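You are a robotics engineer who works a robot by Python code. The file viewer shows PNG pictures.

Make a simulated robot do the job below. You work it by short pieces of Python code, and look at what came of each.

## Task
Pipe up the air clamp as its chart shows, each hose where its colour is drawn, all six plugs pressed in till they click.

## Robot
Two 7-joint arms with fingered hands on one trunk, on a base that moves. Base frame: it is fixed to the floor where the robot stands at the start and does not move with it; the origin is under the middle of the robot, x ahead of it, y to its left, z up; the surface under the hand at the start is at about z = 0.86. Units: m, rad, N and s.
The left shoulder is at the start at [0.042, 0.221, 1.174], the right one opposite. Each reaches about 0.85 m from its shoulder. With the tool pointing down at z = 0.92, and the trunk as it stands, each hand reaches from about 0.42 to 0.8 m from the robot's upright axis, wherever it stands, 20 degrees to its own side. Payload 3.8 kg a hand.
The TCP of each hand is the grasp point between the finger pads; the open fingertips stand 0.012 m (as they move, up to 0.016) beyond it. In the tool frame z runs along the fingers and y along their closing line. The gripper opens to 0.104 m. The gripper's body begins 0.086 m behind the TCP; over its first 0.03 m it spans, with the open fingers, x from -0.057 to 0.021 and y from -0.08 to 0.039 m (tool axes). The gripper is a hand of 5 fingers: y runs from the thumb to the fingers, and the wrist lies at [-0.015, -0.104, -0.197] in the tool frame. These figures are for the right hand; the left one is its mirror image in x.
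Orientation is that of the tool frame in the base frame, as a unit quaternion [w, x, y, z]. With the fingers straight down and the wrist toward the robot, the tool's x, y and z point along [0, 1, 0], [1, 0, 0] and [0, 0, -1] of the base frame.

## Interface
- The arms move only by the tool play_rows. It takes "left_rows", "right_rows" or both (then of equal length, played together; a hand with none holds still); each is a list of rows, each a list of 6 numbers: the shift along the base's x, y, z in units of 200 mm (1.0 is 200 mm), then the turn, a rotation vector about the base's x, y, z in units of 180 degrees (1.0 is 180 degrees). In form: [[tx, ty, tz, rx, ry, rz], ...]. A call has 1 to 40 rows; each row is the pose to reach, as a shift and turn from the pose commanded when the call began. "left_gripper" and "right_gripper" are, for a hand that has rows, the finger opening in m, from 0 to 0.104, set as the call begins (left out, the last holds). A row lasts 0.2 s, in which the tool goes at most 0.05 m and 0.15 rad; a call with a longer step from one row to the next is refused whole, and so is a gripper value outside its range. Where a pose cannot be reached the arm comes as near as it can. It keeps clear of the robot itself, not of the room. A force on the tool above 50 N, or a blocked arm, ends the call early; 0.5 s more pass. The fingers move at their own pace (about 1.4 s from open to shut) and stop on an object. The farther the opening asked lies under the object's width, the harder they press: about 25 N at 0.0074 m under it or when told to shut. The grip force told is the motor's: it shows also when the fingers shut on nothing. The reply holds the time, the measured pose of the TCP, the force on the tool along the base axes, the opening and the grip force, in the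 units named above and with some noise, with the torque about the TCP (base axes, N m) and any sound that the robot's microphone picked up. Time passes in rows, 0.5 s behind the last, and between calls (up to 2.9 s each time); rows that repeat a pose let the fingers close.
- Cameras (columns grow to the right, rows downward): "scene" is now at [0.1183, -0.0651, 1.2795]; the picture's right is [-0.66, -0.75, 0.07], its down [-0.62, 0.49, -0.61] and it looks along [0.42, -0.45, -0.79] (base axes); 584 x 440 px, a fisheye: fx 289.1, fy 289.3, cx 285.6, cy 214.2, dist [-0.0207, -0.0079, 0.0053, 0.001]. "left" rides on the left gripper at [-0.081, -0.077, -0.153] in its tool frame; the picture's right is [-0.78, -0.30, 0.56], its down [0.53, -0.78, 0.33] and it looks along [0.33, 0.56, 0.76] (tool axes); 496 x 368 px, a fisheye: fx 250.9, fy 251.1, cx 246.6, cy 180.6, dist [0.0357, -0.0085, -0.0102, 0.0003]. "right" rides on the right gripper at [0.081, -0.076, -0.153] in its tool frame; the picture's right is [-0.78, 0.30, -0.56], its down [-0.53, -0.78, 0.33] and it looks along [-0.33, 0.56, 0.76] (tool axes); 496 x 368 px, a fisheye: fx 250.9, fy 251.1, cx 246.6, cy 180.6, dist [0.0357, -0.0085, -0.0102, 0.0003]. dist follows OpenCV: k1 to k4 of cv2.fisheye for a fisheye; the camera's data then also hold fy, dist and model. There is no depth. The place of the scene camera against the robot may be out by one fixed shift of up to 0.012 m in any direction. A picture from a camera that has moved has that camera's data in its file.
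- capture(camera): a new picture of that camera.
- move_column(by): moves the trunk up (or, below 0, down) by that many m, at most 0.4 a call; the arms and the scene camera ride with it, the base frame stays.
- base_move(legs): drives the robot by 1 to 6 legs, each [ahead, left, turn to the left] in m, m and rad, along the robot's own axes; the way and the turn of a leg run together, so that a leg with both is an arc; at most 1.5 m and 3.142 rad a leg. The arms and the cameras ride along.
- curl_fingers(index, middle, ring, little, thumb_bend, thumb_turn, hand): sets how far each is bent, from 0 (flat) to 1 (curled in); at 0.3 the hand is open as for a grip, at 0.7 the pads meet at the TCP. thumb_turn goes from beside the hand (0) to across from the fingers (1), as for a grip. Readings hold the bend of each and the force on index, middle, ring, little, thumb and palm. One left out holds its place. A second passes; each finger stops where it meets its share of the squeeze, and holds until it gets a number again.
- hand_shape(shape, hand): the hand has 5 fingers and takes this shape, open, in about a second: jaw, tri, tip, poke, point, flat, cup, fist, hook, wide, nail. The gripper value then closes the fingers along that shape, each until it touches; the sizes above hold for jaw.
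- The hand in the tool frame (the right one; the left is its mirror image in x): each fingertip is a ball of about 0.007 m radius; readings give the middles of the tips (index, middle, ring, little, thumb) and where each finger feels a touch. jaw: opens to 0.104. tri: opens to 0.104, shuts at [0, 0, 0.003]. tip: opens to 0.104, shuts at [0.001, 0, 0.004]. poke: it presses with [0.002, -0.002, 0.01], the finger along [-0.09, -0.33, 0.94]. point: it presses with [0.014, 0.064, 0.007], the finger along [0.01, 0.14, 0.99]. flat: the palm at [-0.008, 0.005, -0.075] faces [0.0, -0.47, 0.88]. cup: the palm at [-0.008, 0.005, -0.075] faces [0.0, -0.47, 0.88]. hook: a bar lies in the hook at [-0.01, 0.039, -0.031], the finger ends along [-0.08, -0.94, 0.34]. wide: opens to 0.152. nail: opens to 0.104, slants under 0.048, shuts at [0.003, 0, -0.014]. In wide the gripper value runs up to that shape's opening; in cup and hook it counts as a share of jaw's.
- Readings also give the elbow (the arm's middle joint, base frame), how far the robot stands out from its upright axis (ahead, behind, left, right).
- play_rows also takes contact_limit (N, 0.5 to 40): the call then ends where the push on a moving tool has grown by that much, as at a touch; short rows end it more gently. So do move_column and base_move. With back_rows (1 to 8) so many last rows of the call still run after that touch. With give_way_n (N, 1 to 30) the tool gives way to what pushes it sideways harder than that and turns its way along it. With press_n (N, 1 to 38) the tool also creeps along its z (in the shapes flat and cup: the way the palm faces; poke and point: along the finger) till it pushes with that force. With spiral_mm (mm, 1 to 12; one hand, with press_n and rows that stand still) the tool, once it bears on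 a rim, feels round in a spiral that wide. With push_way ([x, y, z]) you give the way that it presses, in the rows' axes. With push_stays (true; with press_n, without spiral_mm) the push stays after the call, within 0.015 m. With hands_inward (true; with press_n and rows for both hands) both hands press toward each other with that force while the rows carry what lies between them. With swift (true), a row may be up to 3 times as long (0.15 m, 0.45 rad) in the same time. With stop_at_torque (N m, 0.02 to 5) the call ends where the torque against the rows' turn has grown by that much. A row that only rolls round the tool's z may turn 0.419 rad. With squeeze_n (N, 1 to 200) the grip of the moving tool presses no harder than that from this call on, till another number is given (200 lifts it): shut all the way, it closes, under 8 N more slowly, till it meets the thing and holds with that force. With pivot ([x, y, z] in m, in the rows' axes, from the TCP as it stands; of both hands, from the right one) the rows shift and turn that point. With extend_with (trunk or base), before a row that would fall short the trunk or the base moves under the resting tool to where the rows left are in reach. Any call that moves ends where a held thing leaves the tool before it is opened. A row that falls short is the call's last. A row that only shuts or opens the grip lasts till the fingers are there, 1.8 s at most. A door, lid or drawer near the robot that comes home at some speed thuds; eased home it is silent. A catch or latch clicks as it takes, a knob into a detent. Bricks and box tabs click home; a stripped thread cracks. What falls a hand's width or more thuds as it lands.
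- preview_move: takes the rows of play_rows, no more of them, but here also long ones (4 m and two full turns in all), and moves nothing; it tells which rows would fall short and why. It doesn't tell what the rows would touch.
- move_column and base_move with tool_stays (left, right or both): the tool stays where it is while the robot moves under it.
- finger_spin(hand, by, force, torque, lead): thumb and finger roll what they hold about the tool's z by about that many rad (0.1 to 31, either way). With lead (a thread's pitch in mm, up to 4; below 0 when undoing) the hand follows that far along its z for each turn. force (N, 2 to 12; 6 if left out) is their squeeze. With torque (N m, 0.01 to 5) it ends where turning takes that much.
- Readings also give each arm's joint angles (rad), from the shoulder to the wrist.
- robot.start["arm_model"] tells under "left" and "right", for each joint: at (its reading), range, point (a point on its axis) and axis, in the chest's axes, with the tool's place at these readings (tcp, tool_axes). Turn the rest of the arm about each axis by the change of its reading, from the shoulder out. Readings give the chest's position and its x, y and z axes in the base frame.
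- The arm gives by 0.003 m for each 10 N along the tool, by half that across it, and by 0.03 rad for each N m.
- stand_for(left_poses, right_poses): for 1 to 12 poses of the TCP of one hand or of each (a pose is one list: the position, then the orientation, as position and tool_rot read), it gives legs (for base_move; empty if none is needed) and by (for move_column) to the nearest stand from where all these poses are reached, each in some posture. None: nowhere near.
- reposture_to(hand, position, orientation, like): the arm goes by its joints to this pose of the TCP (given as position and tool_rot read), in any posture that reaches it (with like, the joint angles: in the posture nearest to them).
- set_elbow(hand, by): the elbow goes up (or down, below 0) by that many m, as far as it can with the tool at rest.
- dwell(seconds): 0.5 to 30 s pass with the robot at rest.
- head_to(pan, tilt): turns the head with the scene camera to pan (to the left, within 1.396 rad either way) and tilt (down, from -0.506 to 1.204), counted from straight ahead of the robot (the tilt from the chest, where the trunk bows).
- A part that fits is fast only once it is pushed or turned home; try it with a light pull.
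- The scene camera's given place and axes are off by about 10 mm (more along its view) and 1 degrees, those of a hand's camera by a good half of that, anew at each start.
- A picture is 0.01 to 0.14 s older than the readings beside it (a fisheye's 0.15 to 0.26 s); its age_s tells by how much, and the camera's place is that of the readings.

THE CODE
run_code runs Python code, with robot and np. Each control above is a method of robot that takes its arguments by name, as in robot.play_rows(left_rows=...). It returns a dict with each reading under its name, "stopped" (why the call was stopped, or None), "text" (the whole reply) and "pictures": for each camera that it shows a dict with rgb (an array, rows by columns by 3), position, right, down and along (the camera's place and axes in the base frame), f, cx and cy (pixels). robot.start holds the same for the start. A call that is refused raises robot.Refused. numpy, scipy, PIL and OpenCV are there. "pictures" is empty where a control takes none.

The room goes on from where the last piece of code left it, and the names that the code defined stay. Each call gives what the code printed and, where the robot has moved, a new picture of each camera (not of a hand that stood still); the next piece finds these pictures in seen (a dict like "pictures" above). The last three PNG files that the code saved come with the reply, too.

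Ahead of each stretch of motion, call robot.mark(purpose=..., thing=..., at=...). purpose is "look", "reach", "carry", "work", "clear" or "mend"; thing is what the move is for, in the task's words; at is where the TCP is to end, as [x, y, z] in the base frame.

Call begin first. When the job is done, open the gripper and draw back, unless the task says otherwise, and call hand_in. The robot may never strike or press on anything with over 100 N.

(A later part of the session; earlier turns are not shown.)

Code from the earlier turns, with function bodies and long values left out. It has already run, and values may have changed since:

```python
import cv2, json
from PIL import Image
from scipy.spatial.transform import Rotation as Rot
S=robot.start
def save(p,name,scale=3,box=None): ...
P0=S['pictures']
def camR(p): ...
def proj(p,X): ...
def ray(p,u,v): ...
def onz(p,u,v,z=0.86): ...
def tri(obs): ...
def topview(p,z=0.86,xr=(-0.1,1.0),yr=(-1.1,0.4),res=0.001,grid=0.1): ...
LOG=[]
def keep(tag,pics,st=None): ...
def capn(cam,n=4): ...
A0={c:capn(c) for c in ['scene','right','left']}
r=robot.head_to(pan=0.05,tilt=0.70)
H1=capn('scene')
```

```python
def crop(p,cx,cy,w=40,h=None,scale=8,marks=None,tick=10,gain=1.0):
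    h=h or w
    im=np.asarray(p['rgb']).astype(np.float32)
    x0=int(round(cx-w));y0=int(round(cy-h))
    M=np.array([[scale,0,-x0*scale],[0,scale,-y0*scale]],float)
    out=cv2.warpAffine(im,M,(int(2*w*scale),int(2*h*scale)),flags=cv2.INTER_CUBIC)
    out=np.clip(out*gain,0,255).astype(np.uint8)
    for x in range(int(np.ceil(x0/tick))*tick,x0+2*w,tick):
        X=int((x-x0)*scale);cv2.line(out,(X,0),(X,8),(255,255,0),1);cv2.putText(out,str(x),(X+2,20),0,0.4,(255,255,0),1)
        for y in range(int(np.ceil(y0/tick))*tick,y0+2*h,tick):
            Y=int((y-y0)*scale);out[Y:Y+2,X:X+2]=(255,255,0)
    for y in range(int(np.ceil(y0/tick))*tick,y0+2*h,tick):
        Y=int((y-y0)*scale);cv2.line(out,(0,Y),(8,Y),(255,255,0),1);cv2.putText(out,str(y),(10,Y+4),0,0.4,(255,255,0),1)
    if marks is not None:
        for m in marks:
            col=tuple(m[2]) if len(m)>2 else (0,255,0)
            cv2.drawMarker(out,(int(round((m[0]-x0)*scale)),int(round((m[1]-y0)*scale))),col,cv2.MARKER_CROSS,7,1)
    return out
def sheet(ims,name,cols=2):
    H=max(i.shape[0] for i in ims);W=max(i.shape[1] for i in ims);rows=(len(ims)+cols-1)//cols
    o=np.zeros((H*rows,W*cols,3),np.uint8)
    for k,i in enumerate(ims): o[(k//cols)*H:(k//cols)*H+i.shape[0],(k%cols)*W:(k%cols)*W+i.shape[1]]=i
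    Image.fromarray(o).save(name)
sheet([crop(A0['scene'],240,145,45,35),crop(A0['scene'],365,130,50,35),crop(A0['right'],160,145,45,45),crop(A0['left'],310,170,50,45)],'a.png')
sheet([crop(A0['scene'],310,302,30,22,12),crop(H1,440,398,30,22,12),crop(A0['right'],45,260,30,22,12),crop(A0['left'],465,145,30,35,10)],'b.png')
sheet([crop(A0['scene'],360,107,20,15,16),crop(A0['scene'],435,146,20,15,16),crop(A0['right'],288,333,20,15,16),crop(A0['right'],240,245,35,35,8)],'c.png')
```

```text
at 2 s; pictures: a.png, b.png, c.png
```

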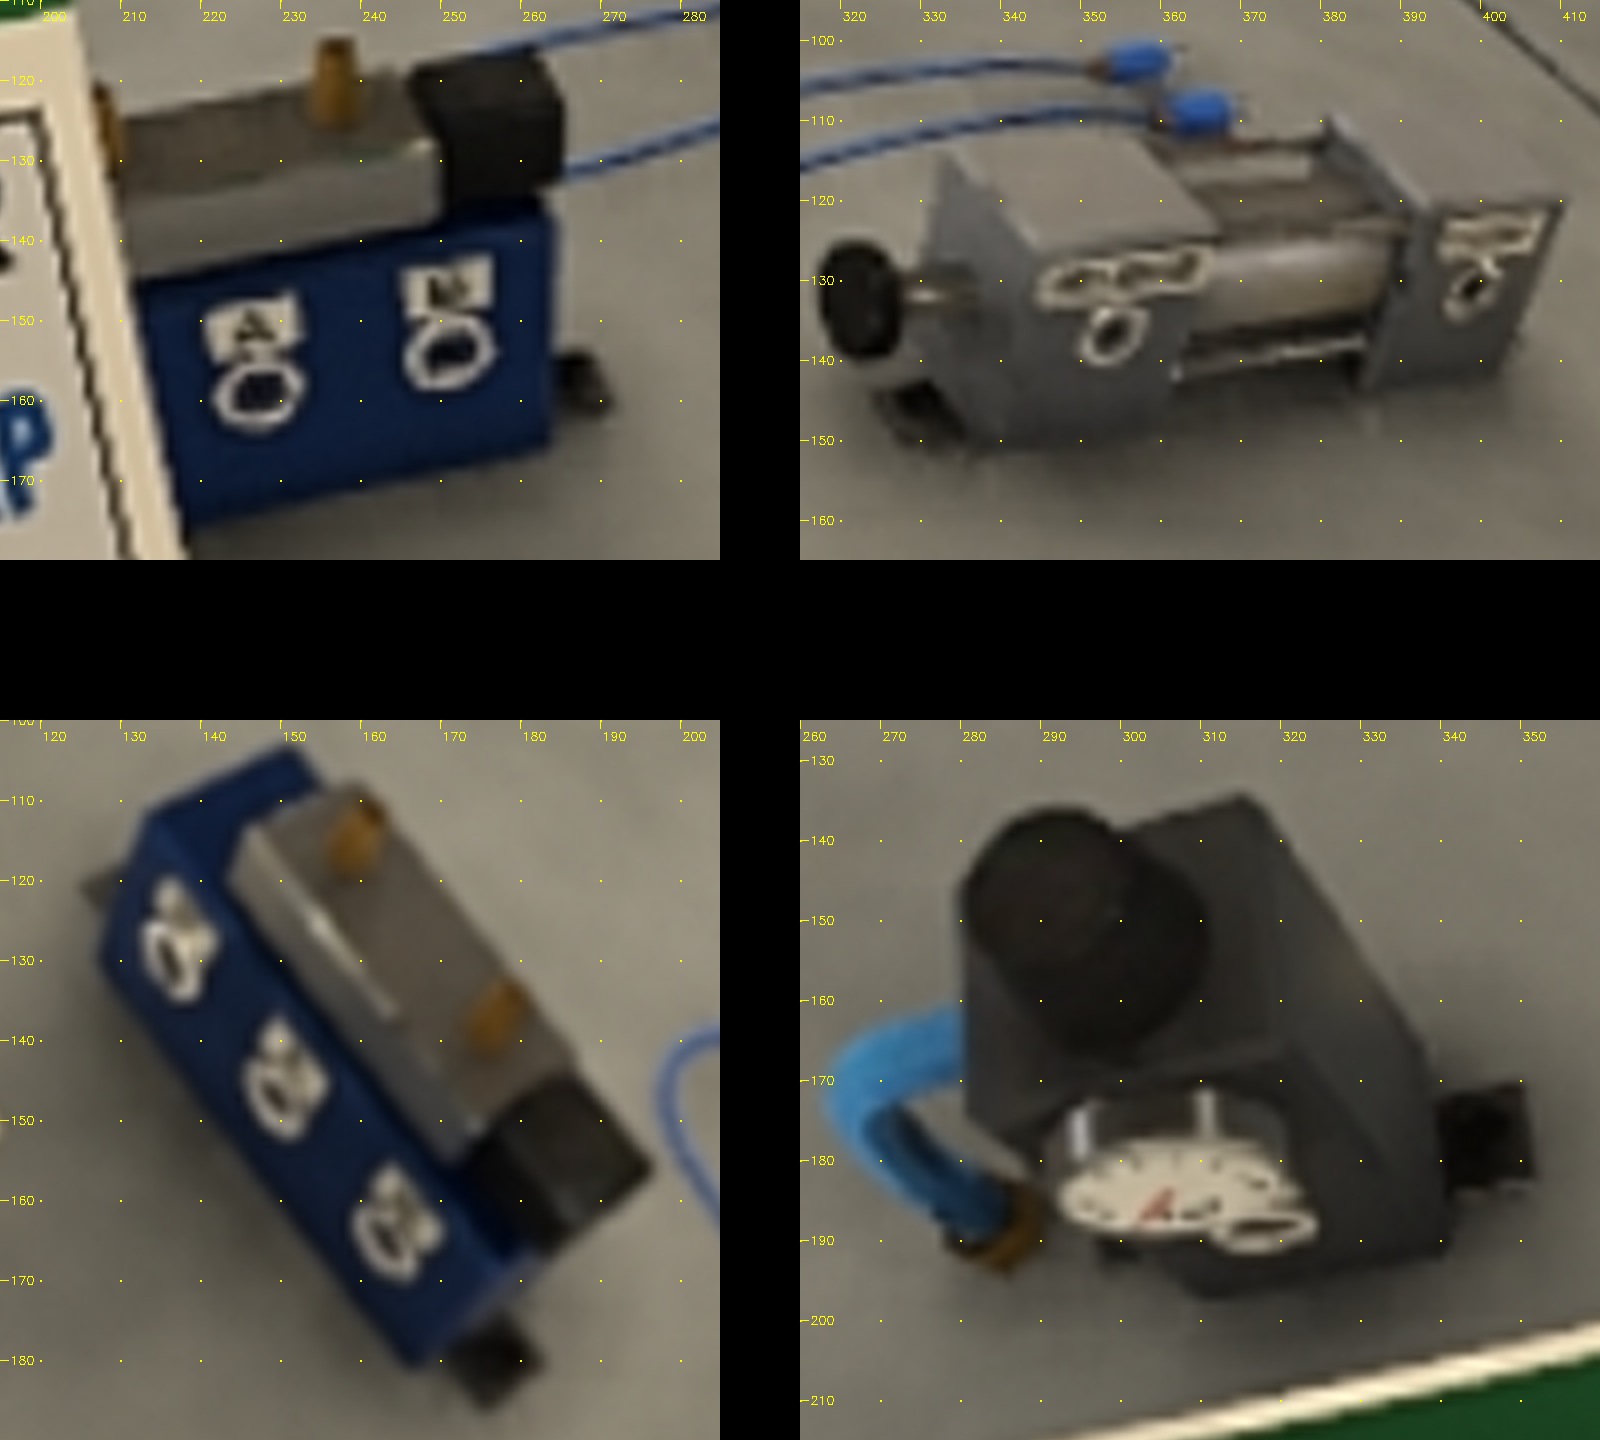

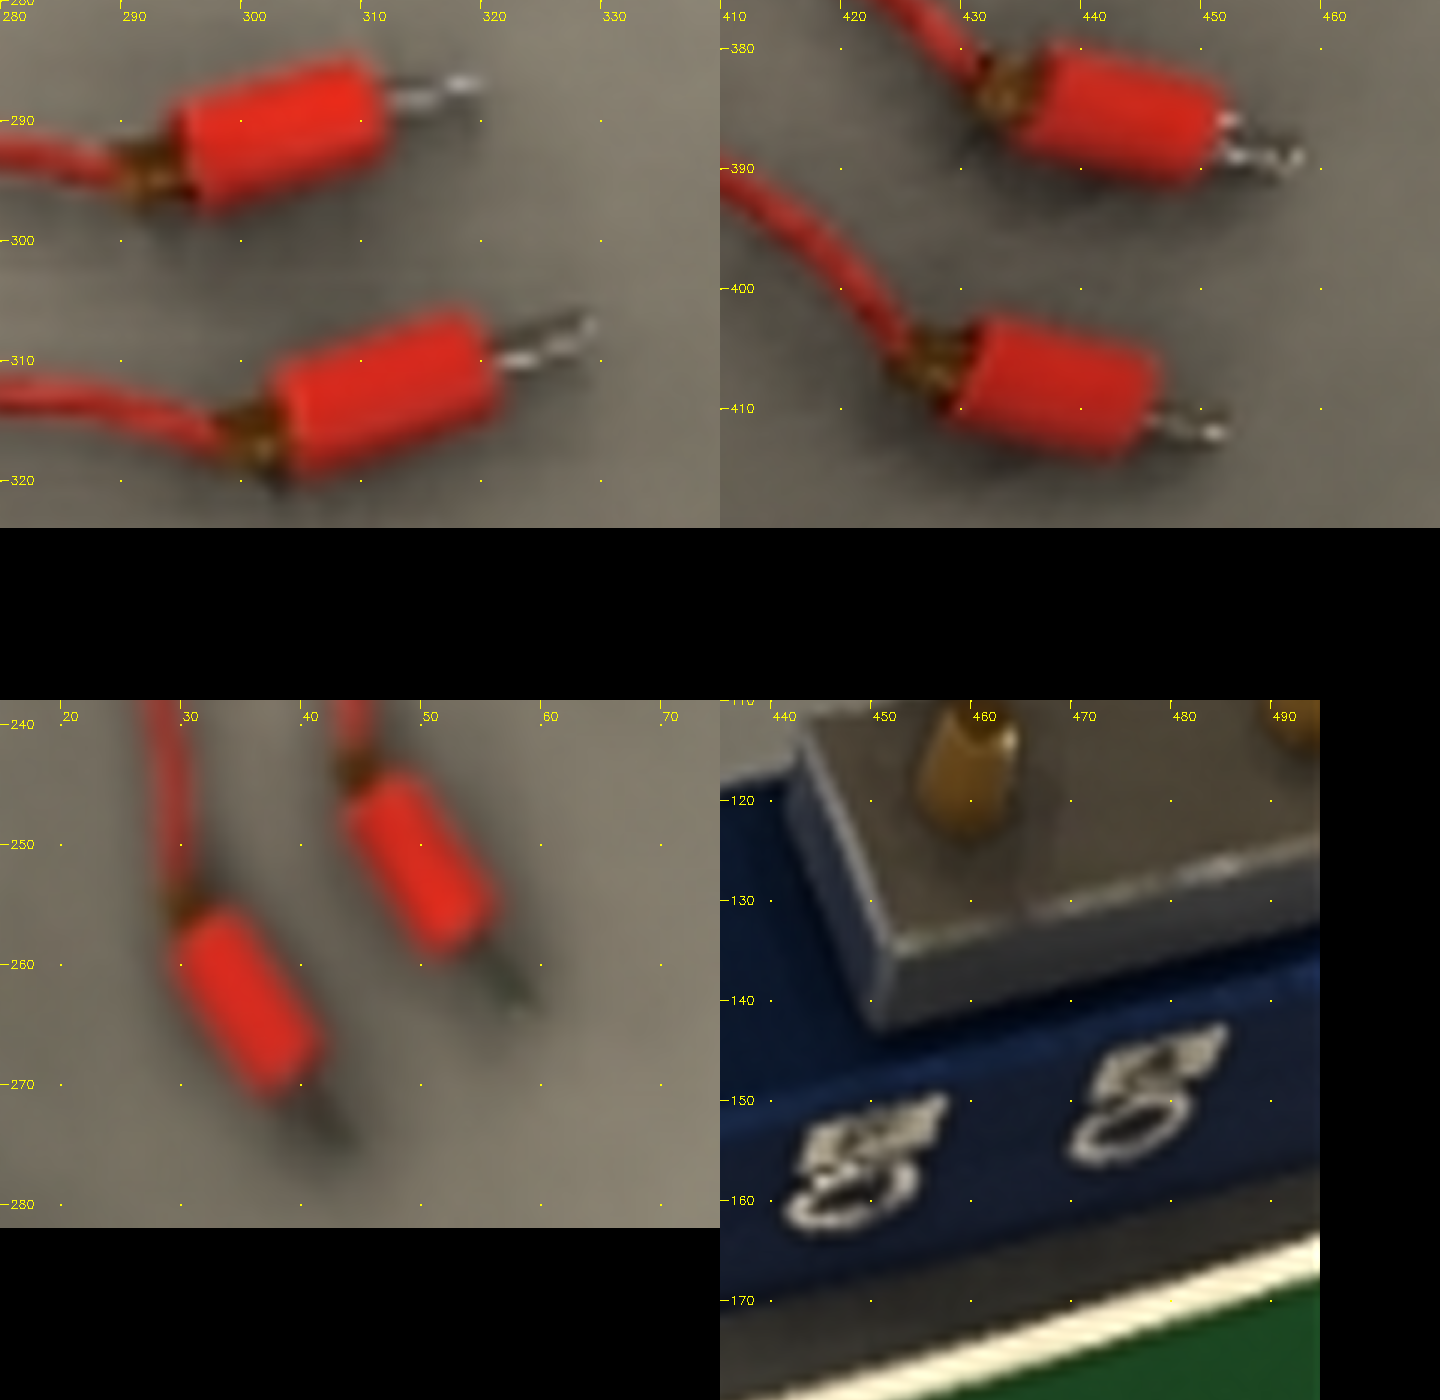

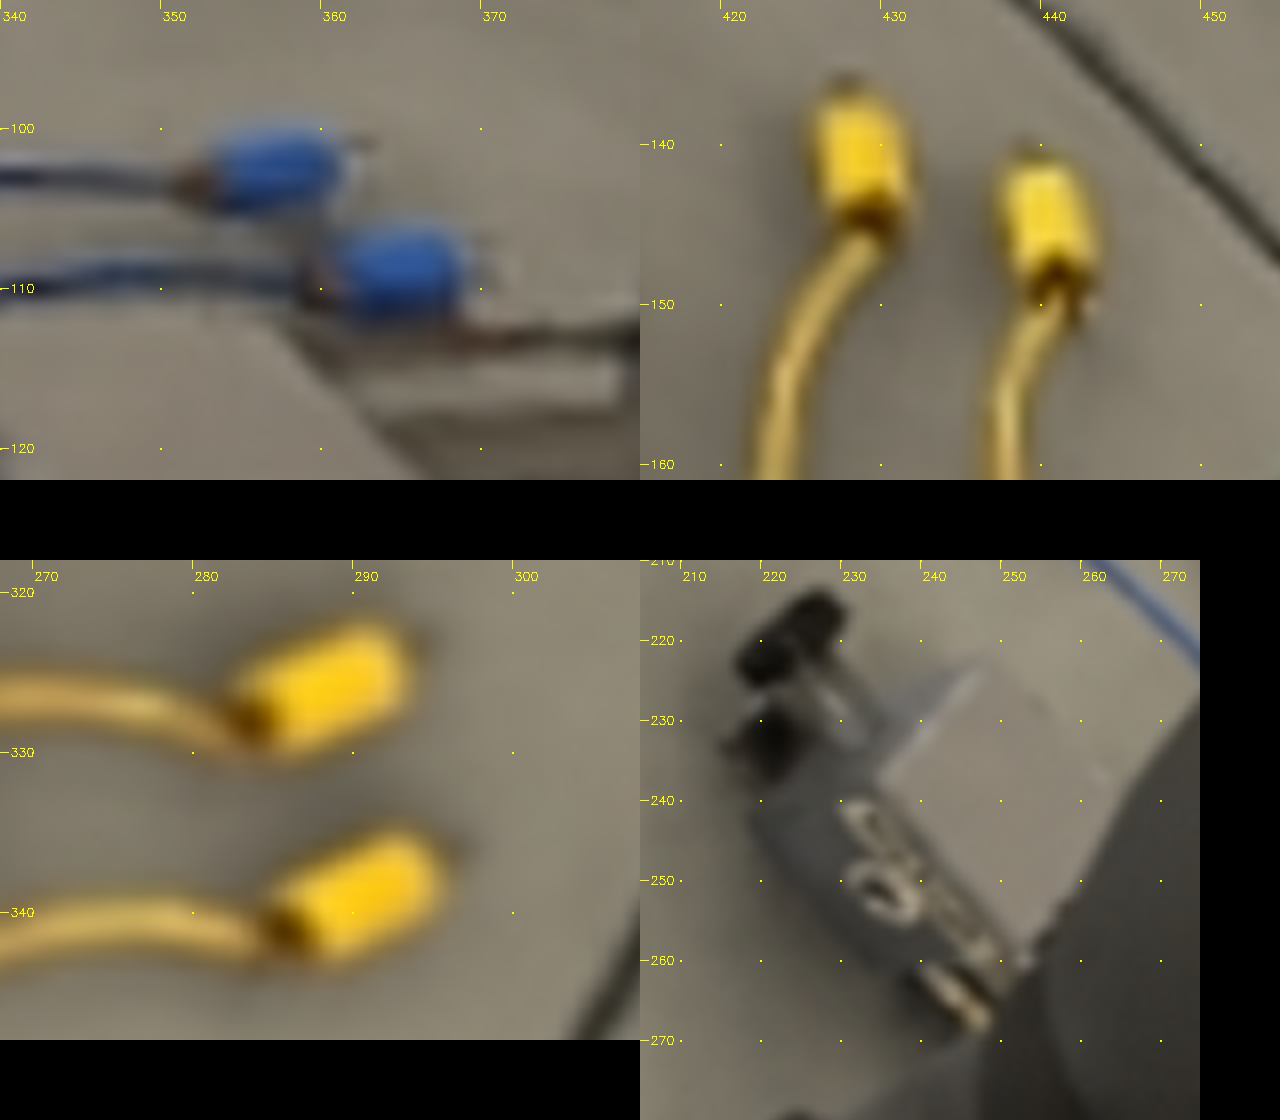

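```python
s,rr,ll=A0['scene'],A0['right'],A0['left']
aB=np.radians(-19.5)
def B(X,a=None):
    a=aB if a is None else a
    X=np.asarray(X,float);return np.array([X[0]*np.cos(a)+X[1]*np.sin(a),-X[0]*np.sin(a)+X[1]*np.cos(a),X[2]])
pts={
'P':[(rr,136.3,130.2),(ll,448,159.5)],
'A':[(s,227.2,159.2),(rr,149.3,147.5),(ll,475.7,152.3)],
'Bp':[(s,251,154),(rr,163,165.2)],
'REL':[(s,354,136.8),(rr,235.3,251.7)],
'r1':[(s,303.2,291.2),(H1,443.5,385.6),(rr,50,251.6)],
'r2':[(s,312.2,313.2),(H1,438,408.3),(rr,35.3,263.4)],
'y1':[(s,428.7,141),(rr,288.3,326)],
'y2':[(s,440.3,145),(rr,290.3,339.2)],
'chartTR':[(s,500/2.5,211/2.5),(H1,1178/2.5,393/2.5),(rr,348/3,240/3)],
'chartBR':[(s,606/2.5,707/2.5),(H1,1006/2.5,870/2.5),(rr,140/3,605/3),(ll,1420/3,966/3)],
'chartBL':[(s,80/2.5,846/2.5),(H1,432/2.5,680/2.5),(ll,710/3,1010/3)],
'knob':[(ll,292,146.5),(rr,319/3,82/3)],
'regBR':[(ll,315.5,134.3),(rr,357/3,125/3)],
}
for k,o in pts.items():
    X,e=tri(o);print(k,X,e,'bench',B(X))
for k,(p,u,v) in dict(regBL=(ll,310.5,197),regBRb=(ll,340.5,191.5),foot=(rr,345/3,455/3),vBL=(rr,127,130),vBR=(rr,166.5,181),cylL=(s,339,151),cylR=(s,402,142),b1=(s,357,102.3),b2=(s,365,109)).items():
    X=onz(p,u,v,0.86);print(k,X,B(X))
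for z in(0.89,0.9,0.91):
    X=onz(ll,317.5,188.5,z);print('OUT',X,B(X))
    X=onz(s,398.5,131.5,z);print('CLAMP',X,B(X))
```

```text
P [ 0.5209 -0.257   0.9019] [0.0003, 0.0003] bench [ 0.5768 -0.0684  0.9019]
A [ 0.5077 -0.3002  0.8904] [0.0114, 0.0033, 0.0092] bench [ 0.5788 -0.1135  0.8904]
Bp [ 0.5053 -0.3498  0.8699] [0.0023, 0.0023] bench [ 0.5931 -0.1611  0.8699]
REL [ 0.413  -0.5987  0.8677] [0.0034, 0.0034] bench [ 0.5892 -0.4265  0.8677]
r1 [ 0.2111 -0.2368  0.846 ] [0.0063, 0.0079, 0.0035] bench [ 0.2781 -0.1528  0.846 ]
r2 [ 0.1738 -0.2215  0.8471] [0.0064, 0.0081, 0.0038] bench [ 0.2378 -0.1508  0.8471]
y1 [ 0.2946 -0.8563  0.8328] [0.005, 0.005] bench [ 0.5635 -0.7088  0.8328]
y2 [ 0.2589 -0.8745  0.8358] [0.0054, 0.0054] bench [ 0.536  -0.7379  0.8358]
chartTR [ 0.4395 -0.2205  1.1086] [0.004, 0.0047, 0.002] bench [ 0.4879 -0.0612  1.1086]
chartBR [ 0.2862 -0.1742  0.8456] [0.0101, 0.0056, 0.0095, 0.0076] bench [ 0.328  -0.0687  0.8456]
chartBL [0.4276 0.2485 0.8282] [0.0061, 0.0073, 0.0017] bench [0.3201 0.377  0.8282]
knob [ 0.6255 -0.0641  1.009 ] [0.0012, 0.0012] bench [0.6111 0.1483 1.009 ]
regBR [ 0.6396 -0.0998  0.9807] [0.0019, 0.0019] bench [0.6362 0.1194 0.9807]
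regBL [ 0.6161 -0.0274  0.86  ] [0.5899 0.1798 0.86  ]
regBRb [ 0.5935 -0.0811  0.86  ] [0.5866 0.1216 0.86  ]
foot [ 0.4692 -0.2416  0.86  ] [ 0.523  -0.0711  0.86  ]
vBL [ 0.5329 -0.2325  0.86  ] [ 0.5799 -0.0413  0.86  ]
vBR [ 0.4788 -0.3773  0.86  ] [ 0.5773 -0.1958  0.86  ]
cylL [ 0.4061 -0.5289  0.86  ] [ 0.5593 -0.363   0.86  ]
cylR [ 0.3332 -0.7145  0.86  ] [ 0.5526 -0.5623  0.86  ]
b1 [ 0.5333 -0.7666  0.86  ] [ 0.7586 -0.5446  0.86  ]
b2 [ 0.4944 -0.7564  0.86  ] [ 0.7185 -0.548   0.86  ]
OUT [ 0.609  -0.0508  0.89  ] [0.591  0.1554 0.89  ]
CLAMP [ 0.3491 -0.7016  0.89  ] [ 0.5633 -0.5448  0.89  ]
OUT [ 0.6043 -0.0522  0.9   ] [0.587  0.1525 0.9   ]
CLAMP [ 0.3431 -0.6853  0.9   ] [ 0.5522 -0.5314  0.9   ]
OUT [ 0.5995 -0.0535  0.91  ] [0.583  0.1497 0.91  ]
CLAMP [ 0.3372 -0.6689  0.91  ] [ 0.5412 -0.518   0.91  ]
at 2 s; pictures: none, as the robot has not moved
```

```python
sheet([crop(A0['scene'],480,95,55,50,7,tick=20),crop(A0['right'],85,140,55,70,5,tick=20),crop(A0['right'],370,335,45,35,8,tick=20),crop(A0['left'],300,215,110,60,3.5,tick=20)],'a.png')
AM=S['arm_model']
def fk_chest(h,q,links=False):
    m=AM[h];R=np.eye(3);t=np.zeros(3);P=[];A=[]
    for i in range(7):
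        p=np.array(m['point'][i]);a=np.array(m['axis'][i]);a=a/np.linalg.norm(a)
        P.append(R@p+t);A.append(R@a)
        Ri=Rot.from_rotvec(a*(q[i]-m['at'][i])).as_matrix()
        t=R@(p-Ri@p)+t;R=R@Ri
    T=R@np.array(m['tcp'])+t;Rt=R@np.array(m['tool_axes']).T
    return (T,Rt,np.array(P),np.array(A)) if links else (T,Rt)
def q2R(q): return Rot.from_quat([q[1],q[2],q[3],q[0]]).as_matrix()
def R2q(R):
    q=Rot.from_matrix(R).as_quat();return [float(q[3]),float(q[0]),float(q[1]),float(q[2])]
for h in('left','right'):
    T,Rt,P,A=fk_chest(h,S[h+'_joint angles'],True);C=np.array(S['chest axes']).T;c=np.array(S['chest position'])
    print(h,C@T+c,S[h+'_position'],'\n',P@C.T+c,S[h+'_elbow'])
    print('in tool',(P-T)@Rt, A[6]@Rt)
print([m for m in dir(robot) if not m.startswith('_')])
```

```text
left [ 0.4967 -0.0219  1.1363] [0.4973, -0.0217, 1.1357] 
 [[ 0.043   0.1517  1.1734]
 [ 0.043   0.2207  1.1734]
 [ 0.1276  0.2369  1.1578]
 [ 0.3328  0.2516  1.1384]
 [ 0.3718  0.1699  1.1992]
 [ 0.3921 -0.0071  1.3335]
 [ 0.4252 -0.0071  1.2896]] [0.3313, 0.2533, 1.1391]
in tool [[ 0.1735 -0.4538 -0.0374]
 [ 0.2425 -0.4538 -0.0373]
 [ 0.2587 -0.3692 -0.0216]
 [ 0.2734 -0.164  -0.002 ]
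 [ 0.1918 -0.125  -0.0628]
 [ 0.015  -0.1045 -0.1973]
 [ 0.015  -0.0714 -0.1534]] [ 0.0001 -0.6018 -0.7987]
right [ 0.3    -0.4147  1.2357] [0.2998, -0.4144, 1.2341] 
 [[ 0.043  -0.1524  1.1735]
 [ 0.043  -0.2215  1.1735]
 [ 0.0419 -0.3077  1.1583]
 [ 0.0534 -0.5137  1.1485]
 [ 0.1035 -0.5057  1.2451]
 [ 0.1961 -0.4298  1.4332]
 [ 0.229  -0.4297  1.3892]] [0.0514, -0.5122, 1.147]
in tool [[ 0.2624 -0.2567  0.063 ]
 [ 0.1933 -0.2567  0.063 ]
 [ 0.1071 -0.2578  0.0782]
 [-0.0989 -0.2463  0.0879]
 [-0.0909 -0.1965 -0.0089]
 [-0.015  -0.1044 -0.1972]
 [-0.015  -0.0714 -0.1533]] [0.     0.6018 0.7986]
['Refused', 'start']
at 2 s; pictures: a.png
```

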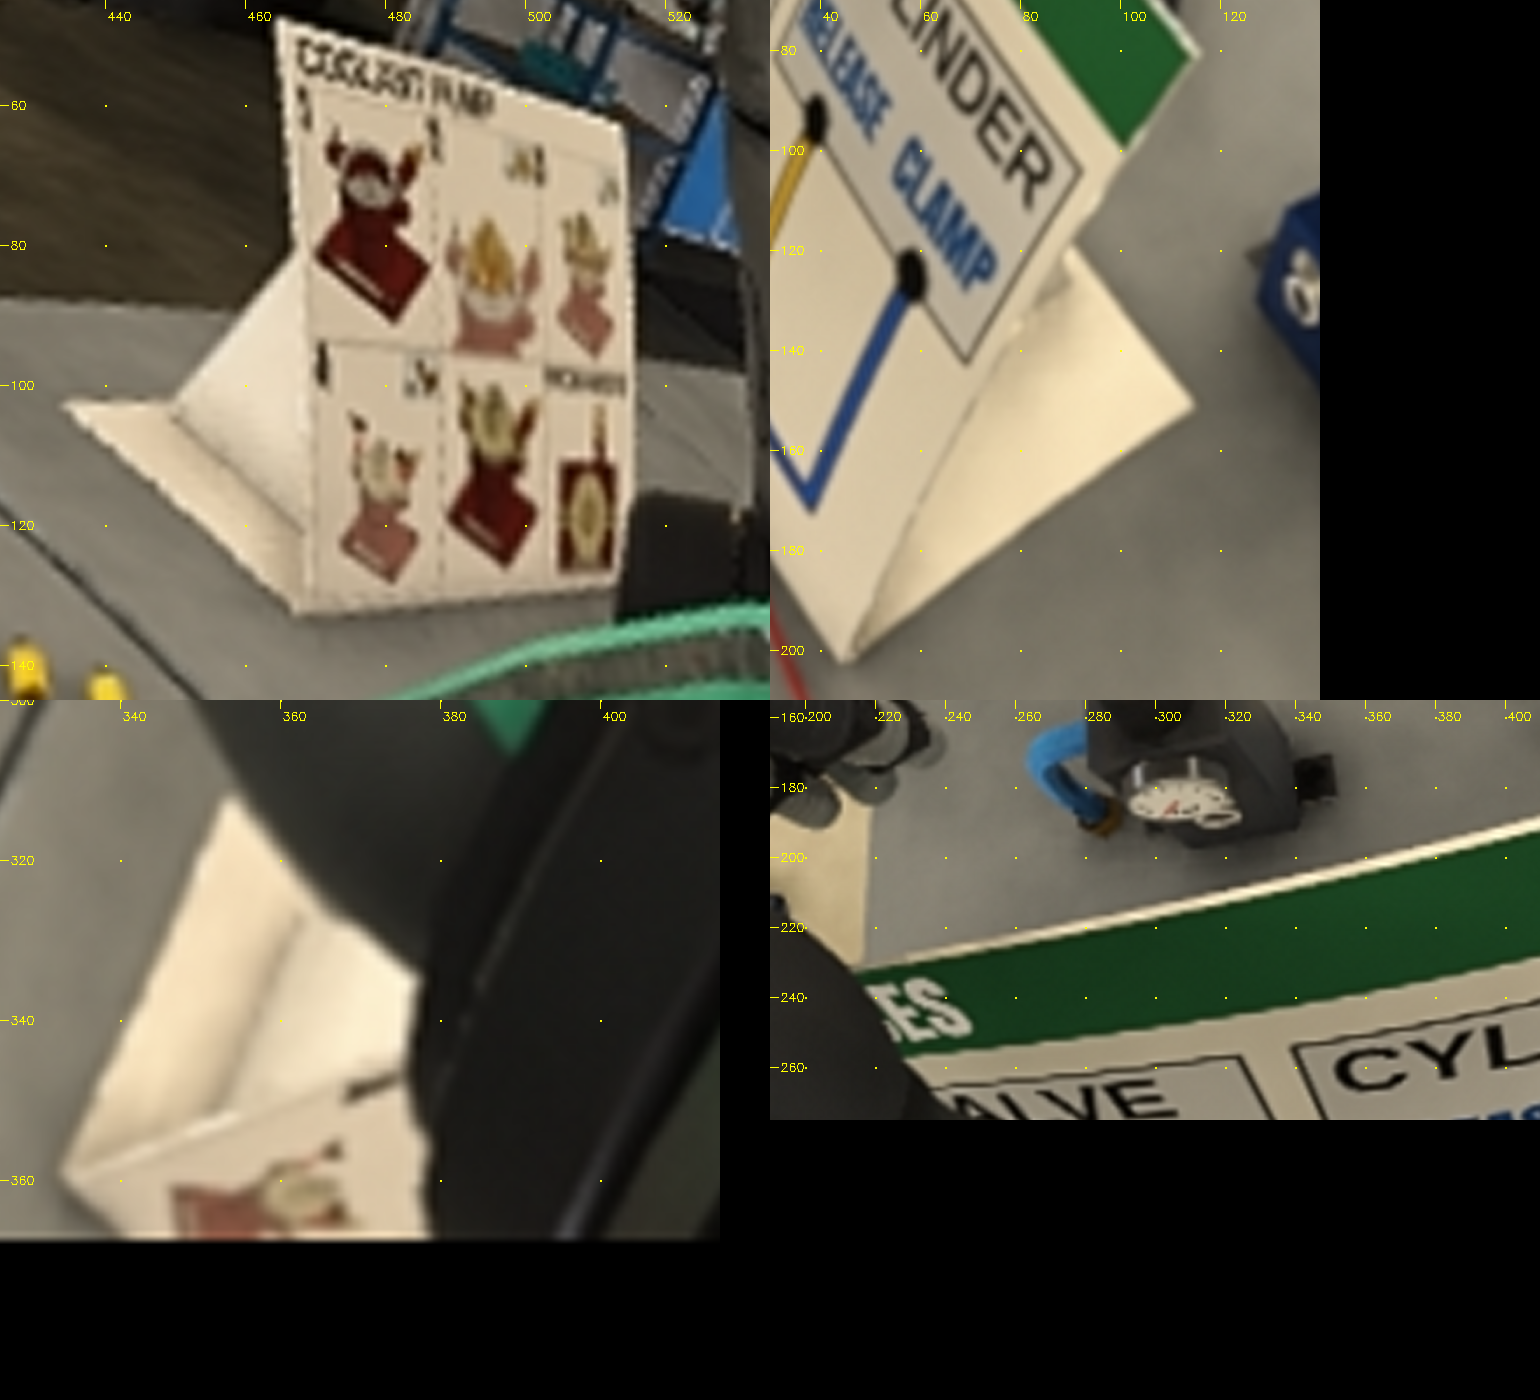

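```python
from scipy.optimize import least_squares
def Rz(a): return Rot.from_rotvec([0,0,a]).as_matrix()
def toolR(psi,th,phi=0.,hand='left'):
    # plug heading psi, hand leans back by th, roll phi about plug axis (phi>0: wrist goes to the right)
    d=np.array([1.,0,0]);up=np.array([0,0,1.])
    z=-up*np.cos(th)+d*np.sin(th); idx=d*np.cos(th)+up*np.sin(th)
    x=-idx if hand=='left' else idx
    y=np.cross(z,x);R=np.array([x,y,z]).T
    return Rz(psi)@Rot.from_rotvec([phi,0,0]).as_matrix()@R
RNG=np.array(AM['left']['range'])
C0=np.array(S['chest axes']).T; c0=np.array([0.0,0.0,1.1777])
def ik(h,T,R,q0,w=0.0,iters=60):
    q=np.array(q0,float)
    for i in range(iters):
        t,r,P,A=fk_chest(h,q,True)
        e=np.r_[T-t,0.3*Rot.from_matrix(R@r.T).as_rotvec()]
        if np.linalg.norm(e)<3e-4: break
        J=np.vstack([np.cross(A,t-P).T,0.3*A.T])
        free=np.ones(7)
        for k in range(3):
            Jf=J*free
            dq=Jf.T@np.linalg.solve(Jf@Jf.T+1e-4*np.eye(6),e)
            bad=((q>=RNG[:,1]-1e-6)&(dq>0))|((q<=RNG[:,0]+1e-6)&(dq<0))
            if not bad.any(): break
            free[bad]=0
        n=np.abs(dq).max()
        if n>0.3: dq*=0.3/n
        q=np.clip(q+dq,RNG[:,0],RNG[:,1])
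    return q,float(np.linalg.norm(e))
def chest_of(stand,dz=0):
    R=Rz(stand[2]);return np.array([stand[0],stand[1],0])+R@c0+[0,0,dz],R@C0
def ik_w(h,T,R,stand,q0,dz=0):
    c,C=chest_of(stand,dz);q,e=ik(h,C.T@(np.array(T)-c),C.T@R,q0)
    _,_,P,_=fk_chest(h,q,True)
    return q,e,P@C.T+c
D=np.radians
poses={ # bench frame
'y1':([0.545,-0.677,0.87],toolR(D(-47),D(15))),
'y2':([0.521,-0.707,0.87],toolR(D(-47),D(15))),
'b1':([0.76,-0.545,0.87],toolR(D(-65),D(15))),
'b2':([0.72,-0.55,0.87],toolR(D(-65),D(15))),
'r1':([0.278,-0.153,0.87],toolR(D(-90),D(15))),
'r2':([0.238,-0.151,0.87],toolR(D(-90),D(15))),
'CL':([0.54,-0.54,0.9],toolR(0,D(15))),
'REL':([0.54,-0.40,0.9],toolR(0,D(15))),
'B':([0.555,-0.165,0.9],toolR(0,D(15))),
'P':([0.555,-0.068,0.9],toolR(0,D(15))),
'OUT':([0.56,0.15,0.9],toolR(0,D(15),D(20)))}
qL=np.array(S['left_joint angles'])
for stand in [(0,-0.7,D(0)),(0,-0.7,D(20)),(0,-0.55,D(0)),(0,-0.55,D(25)),(0,-0.4,D(20)),(-0.1,-0.4,D(20))]:
    print('stand',stand[:2],round(np.degrees(stand[2])))
    for k,(T,R) in poses.items():
        q,e,P=ik_w('left',T,R,stand,qL)
        print('  %4s'%k,'ok ' if e<1e-3 else 'NO ',round(e,3),np.round(q,2),'elbow',np.round(P[3],2),'wrist',np.round(P[5],2))
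```

```text
stand (0, -0.7) 0
    y1 ok  0.0 [ 0.99  0.31 -1.12  1.68  0.22 -1.74  1.84] elbow [ 0.27 -0.42  1.  ] wrist [ 0.42 -0.7   1.06]
    y2 ok  0.0 [ 0.99  0.25 -1.17  1.7   0.2  -1.8   1.9 ] elbow [ 0.27 -0.43  1.  ] wrist [ 0.4  -0.73  1.06]
    b1 ok  0.0 [ 1.3   0.16 -0.9   0.57  0.55 -0.93  0.93] elbow [ 0.32 -0.46  1.08] wrist [ 0.64 -0.53  1.06]
    b2 ok  0.0 [ 1.16  0.33 -0.91  1.    0.5  -1.09  1.08] elbow [ 0.29 -0.41  1.05] wrist [ 0.6  -0.53  1.06]
    r1 ok  0.0 [ 1.41  2.14 -1.79  1.81  2.33 -0.67 -0.74] elbow [-0.09 -0.22  1.2 ] wrist [ 0.17 -0.09  1.06]
    r2 ok  0.0 [ 1.49  2.26 -1.85  1.85  2.3  -0.73 -0.8 ] elbow [-0.12 -0.24  1.2 ] wrist [ 0.13 -0.09  1.06]
    CL ok  0.0 [ 1.44  0.5  -1.52  1.61  0.84 -1.99  2.67] elbow [ 0.3  -0.36  1.11] wrist [ 0.47 -0.64  1.09]
   REL ok  0.0 [ 1.15  0.83 -1.15  1.75  0.58 -1.94  2.34] elbow [ 0.23 -0.28  1.07] wrist [ 0.47 -0.5   1.09]
     B ok  0.0 [ 0.92  1.1  -0.79  1.45  0.56 -1.52  1.88] elbow [ 0.16 -0.23  1.08] wrist [ 0.49 -0.27  1.09]
     P ok  0.0 [ 0.96  1.11 -0.75  1.16  0.59 -1.33  1.66] elbow [ 0.16 -0.23  1.09] wrist [ 0.49 -0.17  1.09]
   OUT NO  0.049 [ 1.4   0.78 -0.59  0.03 -0.06 -0.59  1.29] elbow [ 0.26 -0.29  1.14] wrist [ 0.47 -0.05  1.06]
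stand (0, -0.7) 20
    y1 ok  0.0 [ 1.1  -0.11 -1.27  1.32  0.24 -1.56  1.72] elbow [ 0.21 -0.45  1.02] wrist [ 0.42 -0.7   1.06]
    y2 ok  0.0 [ 1.09 -0.15 -1.32  1.37  0.23 -1.62  1.79] elbow [ 0.21 -0.46  1.02] wrist [ 0.4  -0.73  1.06]
    b1 NO  0.079 [ 1.42 -0.4  -1.21  0.05  0.8  -0.7   0.79] elbow [ 0.25 -0.52  1.12] wrist [ 0.56 -0.53  1.03]
    b2 NO  0.034 [ 1.44 -0.39 -1.18  0.09  0.81 -0.73  0.79] elbow [ 0.25 -0.52  1.12] wrist [ 0.57 -0.54  1.05]
    r1 ok  0.0 [ 0.41  1.61 -0.65  1.67  2.15 -0.7  -0.53] elbow [-0.12 -0.2   1.17] wrist [ 0.17 -0.09  1.06]
    r2 ok  0.0 [ 0.68  1.74 -1.02  1.75  2.33 -0.64 -0.69] elbow [-0.14 -0.2   1.2 ] wrist [ 0.13 -0.09  1.06]
    CL ok  0.0 [ 1.25 -0.05 -1.26  1.2   0.39 -1.96  2.28] elbow [ 0.23 -0.43  1.06] wrist [ 0.47 -0.64  1.09]
   REL ok  0.0 [ 1.12  0.22 -1.02  1.35  0.21 -1.88  2.01] elbow [ 0.19 -0.36  1.03] wrist [ 0.47 -0.5   1.09]
     B ok  0.0 [ 1.2   0.44 -0.85  0.99  0.28 -1.46  1.65] elbow [ 0.16 -0.3   1.06] wrist [ 0.49 -0.27  1.09]
     P ok  0.0 [ 1.36  0.36 -0.82  0.48  0.31 -1.16  1.43] elbow [ 0.19 -0.31  1.1 ] wrist [ 0.49 -0.17  1.09]
   OUT NO  0.1 [ 1.43  0.42 -0.83  0.16 -0.02 -0.68  1.4 ] elbow [ 0.18 -0.29  1.12] wrist [ 0.42 -0.08  1.06]
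stand (0, -0.55) 0
    y1 ok  0.0 [ 1.12 -0.16 -1.24  1.19  0.2  -1.71  1.94] elbow [ 0.28 -0.4   1.03] wrist [ 0.42 -0.7   1.06]
    y2 ok  0.0 [ 1.12 -0.24 -1.27  1.16  0.19 -1.74  1.99] elbow [ 0.28 -0.43  1.03] wrist [ 0.4  -0.73  1.06]
    b1 NO  0.023 [ 1.45 -0.27 -1.11  0.1   0.59 -0.81  1.1 ] elbow [ 0.31 -0.43  1.12] wrist [ 0.62 -0.53  1.05]
    b2 ok  0.0 [ 1.29 -0.05 -1.02  0.66  0.4  -1.06  1.25] elbow [ 0.31 -0.37  1.08] wrist [ 0.6  -0.53  1.06]
    r1 ok  0.0 [ 0.26  2.31 -1.15  2.33  1.25  0.26  0.73] elbow [ 0.03 -0.1   1.35] wrist [ 0.17 -0.09  1.06]
    r2 ok  0.0 [ 0.29  2.38 -1.3   2.39  1.21  0.36  0.68] elbow [ 0.01 -0.11  1.36] wrist [ 0.13 -0.09  1.06]
    CL ok  0.0 [ 1.53  0.02 -1.62  1.21  0.98 -1.98  2.78] elbow [ 0.33 -0.35  1.13] wrist [ 0.47 -0.64  1.09]
   REL ok  0.0 [ 1.45  0.47 -1.53  1.59  0.85 -1.99  2.68] elbow [ 0.31 -0.22  1.11] wrist [ 0.47 -0.5   1.09]
     B ok  0.0 [ 1.04  0.94 -0.98  1.66  0.53 -1.8   2.15] elbow [ 0.2  -0.11  1.07] wrist [ 0.49 -0.27  1.09]
     P ok  0.0 [ 0.94  1.06 -0.84  1.55  0.54 -1.63  1.98] elbow [ 0.17 -0.08  1.08] wrist [ 0.49 -0.17  1.09]
   OUT ok  0.0 [ 1.01  1.07 -0.91  1.02  0.25 -1.19  1.76] elbow [ 0.18 -0.08  1.09] wrist [ 0.49 -0.01  1.04]
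stand (0, -0.55) 25
    y1 NO  0.116 [ 1.35 -0.4  -1.63  1.01  0.58 -1.51  2.06] elbow [ 0.22 -0.36  1.09] wrist [ 0.42 -0.62  1.04]
    y2 NO  0.151 [ 1.32 -0.4  -1.66  1.07  0.59 -1.62  2.13] elbow [ 0.22 -0.36  1.08] wrist [ 0.4  -0.63  1.03]
    b1 NO  0.116 [ 1.48 -0.4  -1.76  0.45  1.01 -0.72  1.33] elbow [ 0.23 -0.35  1.12] wrist [ 0.53 -0.46  1.05]
    b2 NO  0.089 [ 1.48 -0.4  -1.76  0.5   1.   -0.78  1.36] elbow [ 0.23 -0.35  1.12] wrist [ 0.53 -0.48  1.05]
    r1 ok  0.0 [ 0.27  1.43 -0.46  2.12  1.44 -0.71  0.19] elbow [-0.15 -0.06  1.12] wrist [ 0.17 -0.09  1.06]
    r2 ok  0.0 [ 0.1   1.75 -0.46  2.21  1.65 -0.41  0.11] elbow [-0.16 -0.06  1.21] wrist [ 0.13 -0.09  1.06]
    CL NO  0.066 [ 1.39 -0.4  -1.51  0.91  0.68 -1.92  2.53] elbow [ 0.23 -0.36  1.1 ] wrist [ 0.46 -0.59  1.08]
   REL ok  0.0 [ 1.22 -0.22 -1.21  1.06  0.27 -1.92  2.2 ] elbow [ 0.21 -0.31  1.06] wrist [ 0.47 -0.5   1.09]
     B ok  0.0 [ 1.19  0.18 -1.    1.12  0.23 -1.68  1.86] elbow [ 0.17 -0.2   1.05] wrist [ 0.49 -0.27  1.09]
     P ok  0.0 [ 1.23  0.27 -0.93  0.97  0.26 -1.51  1.72] elbow [ 0.16 -0.17  1.06] wrist [ 0.49 -0.17  1.09]
   OUT NO  0.03 [ 1.47  0.1  -0.99  0.03 -0.02 -0.81  1.61] elbow [ 0.2  -0.21  1.13] wrist [ 0.47 -0.03  1.05]
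stand (0, -0.4) 20
    y1 NO  0.279 [ 1.33 -0.4  -1.67  0.98  0.63 -1.69  2.29] elbow [ 0.24 -0.23  1.08] wrist [ 0.42 -0.5   1.03]
    y2 NO  0.309 [ 1.29 -0.4  -1.68  1.05  0.64 -1.78  2.36] elbow [ 0.23 -0.23  1.07] wrist [ 0.39 -0.51  1.02]
    b1 NO  0.183 [ 1.46 -0.4  -1.8   0.56  0.9  -0.83  1.6 ] elbow [ 0.24 -0.23  1.11] wrist [ 0.52 -0.39  1.03]
    b2 NO  0.15 [ 1.34 -0.4  -1.53  0.59  0.63 -0.96  1.53] elbow [ 0.24 -0.23  1.09] wrist [ 0.51 -0.41  1.03]
    r1 ok  0.0 [ 0.32  1.33 -0.65  2.48  0.79 -0.86  0.89] elbow [-0.1   0.1   1.09] wrist [ 0.17 -0.09  1.06]
    r2 NO  0.019 [ 0.52  1.53 -0.93  2.51  0.8  -0.67  0.94] elbow [-0.11  0.11  1.15] wrist [ 0.15 -0.07  1.05]
    CL NO  0.137 [ 1.3  -0.4  -1.4   1.07  0.58 -1.95  2.68] elbow [ 0.24 -0.23  1.08] wrist [ 0.42 -0.5   1.1 ]
   REL NO  0.036 [ 1.5  -0.4  -1.62  0.87  0.86 -1.86  2.59] elbow [ 0.25 -0.22  1.12] wrist [ 0.47 -0.47  1.09]
     B ok  0.0 [ 1.16  0.05 -1.06  1.22  0.2  -1.91  2.08] elbow [ 0.21 -0.1   1.04] wrist [ 0.49 -0.27  1.09]
     P ok  0.0 [ 1.14  0.23 -0.99  1.27  0.22 -1.81  1.96] elbow [ 0.19 -0.05  1.04] wrist [ 0.49 -0.17  1.09]
   OUT ok  0.0 [ 1.19  0.42 -1.04  0.99  0.01 -1.45  1.79] elbow [ 0.17 -0.    1.06] wrist [ 0.49 -0.01  1.04]
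stand (-0.1, -0.4) 20
    y1 NO  0.306 [ 1.26 -0.4  -1.41  0.79  0.34 -1.48  2.08] elbow [ 0.13 -0.23  1.07] wrist [ 0.37 -0.45  1.04]
    y2 NO  0.324 [ 1.23 -0.4  -1.4   0.86  0.3  -1.55  2.13] elbow [ 0.13 -0.23  1.06] wrist [ 0.36 -0.47  1.04]
    b1 NO  0.245 [ 1.47 -0.4  -1.78  0.46  0.89 -0.7   1.55] elbow [ 0.14 -0.23  1.11] wrist [ 0.43 -0.36  1.04]
    b2 NO  0.223 [ 1.46 -0.4  -1.79  0.5   0.89 -0.75  1.57] elbow [ 0.14 -0.23  1.11] wrist [ 0.43 -0.37  1.03]
    r1 ok  0.0 [ 0.63  0.95 -0.79  2.16  0.85 -1.06  0.71] elbow [-0.11  0.07  1.02] wrist [ 0.17 -0.09  1.06]
    r2 ok  0.0 [ 0.52  1.09 -0.74  2.29  0.84 -1.    0.76] elbow [-0.15  0.08  1.04] wrist [ 0.13 -0.09  1.06]
    CL NO  0.211 [ 1.41 -0.4  -1.39  0.81  0.61 -1.79  2.64] elbow [ 0.14 -0.23  1.11] wrist [ 0.39 -0.45  1.11]
   REL NO  0.093 [ 1.53 -0.4  -1.62  0.66  0.84 -1.65  2.46] elbow [ 0.15 -0.22  1.13] wrist [ 0.41 -0.42  1.1 ]
     B NO  0.022 [ 1.48 -0.4  -1.03  0.14  0.22 -1.4   1.95] elbow [ 0.15 -0.22  1.14] wrist [ 0.47 -0.25  1.08]
     P NO  0.013 [ 1.51 -0.31 -0.98  0.07  0.23 -1.28  1.82] elbow [ 0.15 -0.19  1.14] wrist [ 0.48 -0.17  1.09]
   OUT NO  0.045 [ 1.4   0.07 -1.09  0.33 -0.01 -1.18  1.78] elbow [ 0.13 -0.09  1.1 ] wrist [ 0.45 -0.02  1.05]
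at 2 s; pictures: none, as the robot has not moved
```

```python
sheet([crop(A0['scene'],200,395,140,45,5,tick=20,gain=1.6),crop(H1,230,380,140,60,5,tick=20,gain=1.6)],'a.png',cols=1)
sheet([crop(A0['right'],50,315,50,55,6,tick=20,gain=1.6),crop(A0['right'],340,310,60,58,6,tick=20,gain=1.3)],'b.png')
for z in (0.15,0.25,0.35):
    print(z,[np.round(onz(H1,u,v,z)[:2],3) for u,v in [(210,432),(240,414),(300,417),(350,435)]],[np.round(onz(A0['scene'],u,v,z)[:2],3) for u,v in [(188,432),(240,388),(295,371),(322,392)]])
for u,v in [(170,410),(140,415)]:
    print(B(onz(A0['scene'],u,v,0)))
```

```text
0.15 [array([0.11 , 0.289]), array([0.202, 0.184]), array([ 0.207, -0.038]), array([ 0.129, -0.225])] [array([0.188, 0.237]), array([ 0.216, -0.039]), array([ 0.137, -0.242]), array([ 0.003, -0.26 ])]
0.25 [array([0.113, 0.264]), array([0.198, 0.168]), array([ 0.203, -0.034]), array([ 0.131, -0.204])] [array([0.182, 0.21 ]), array([ 0.207, -0.041]), array([ 0.135, -0.227]), array([ 0.014, -0.243])]
0.35 [array([0.117, 0.239]), array([0.193, 0.152]), array([ 0.198, -0.03 ]), array([ 0.133, -0.184])] [array([0.176, 0.183]), array([ 0.199, -0.043]), array([ 0.134, -0.211]), array([ 0.024, -0.225])]
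[0.2077 0.3723 0.    ]
[0.2086 0.5212 0.    ]
at 2 s; pictures: a.png, b.png
```

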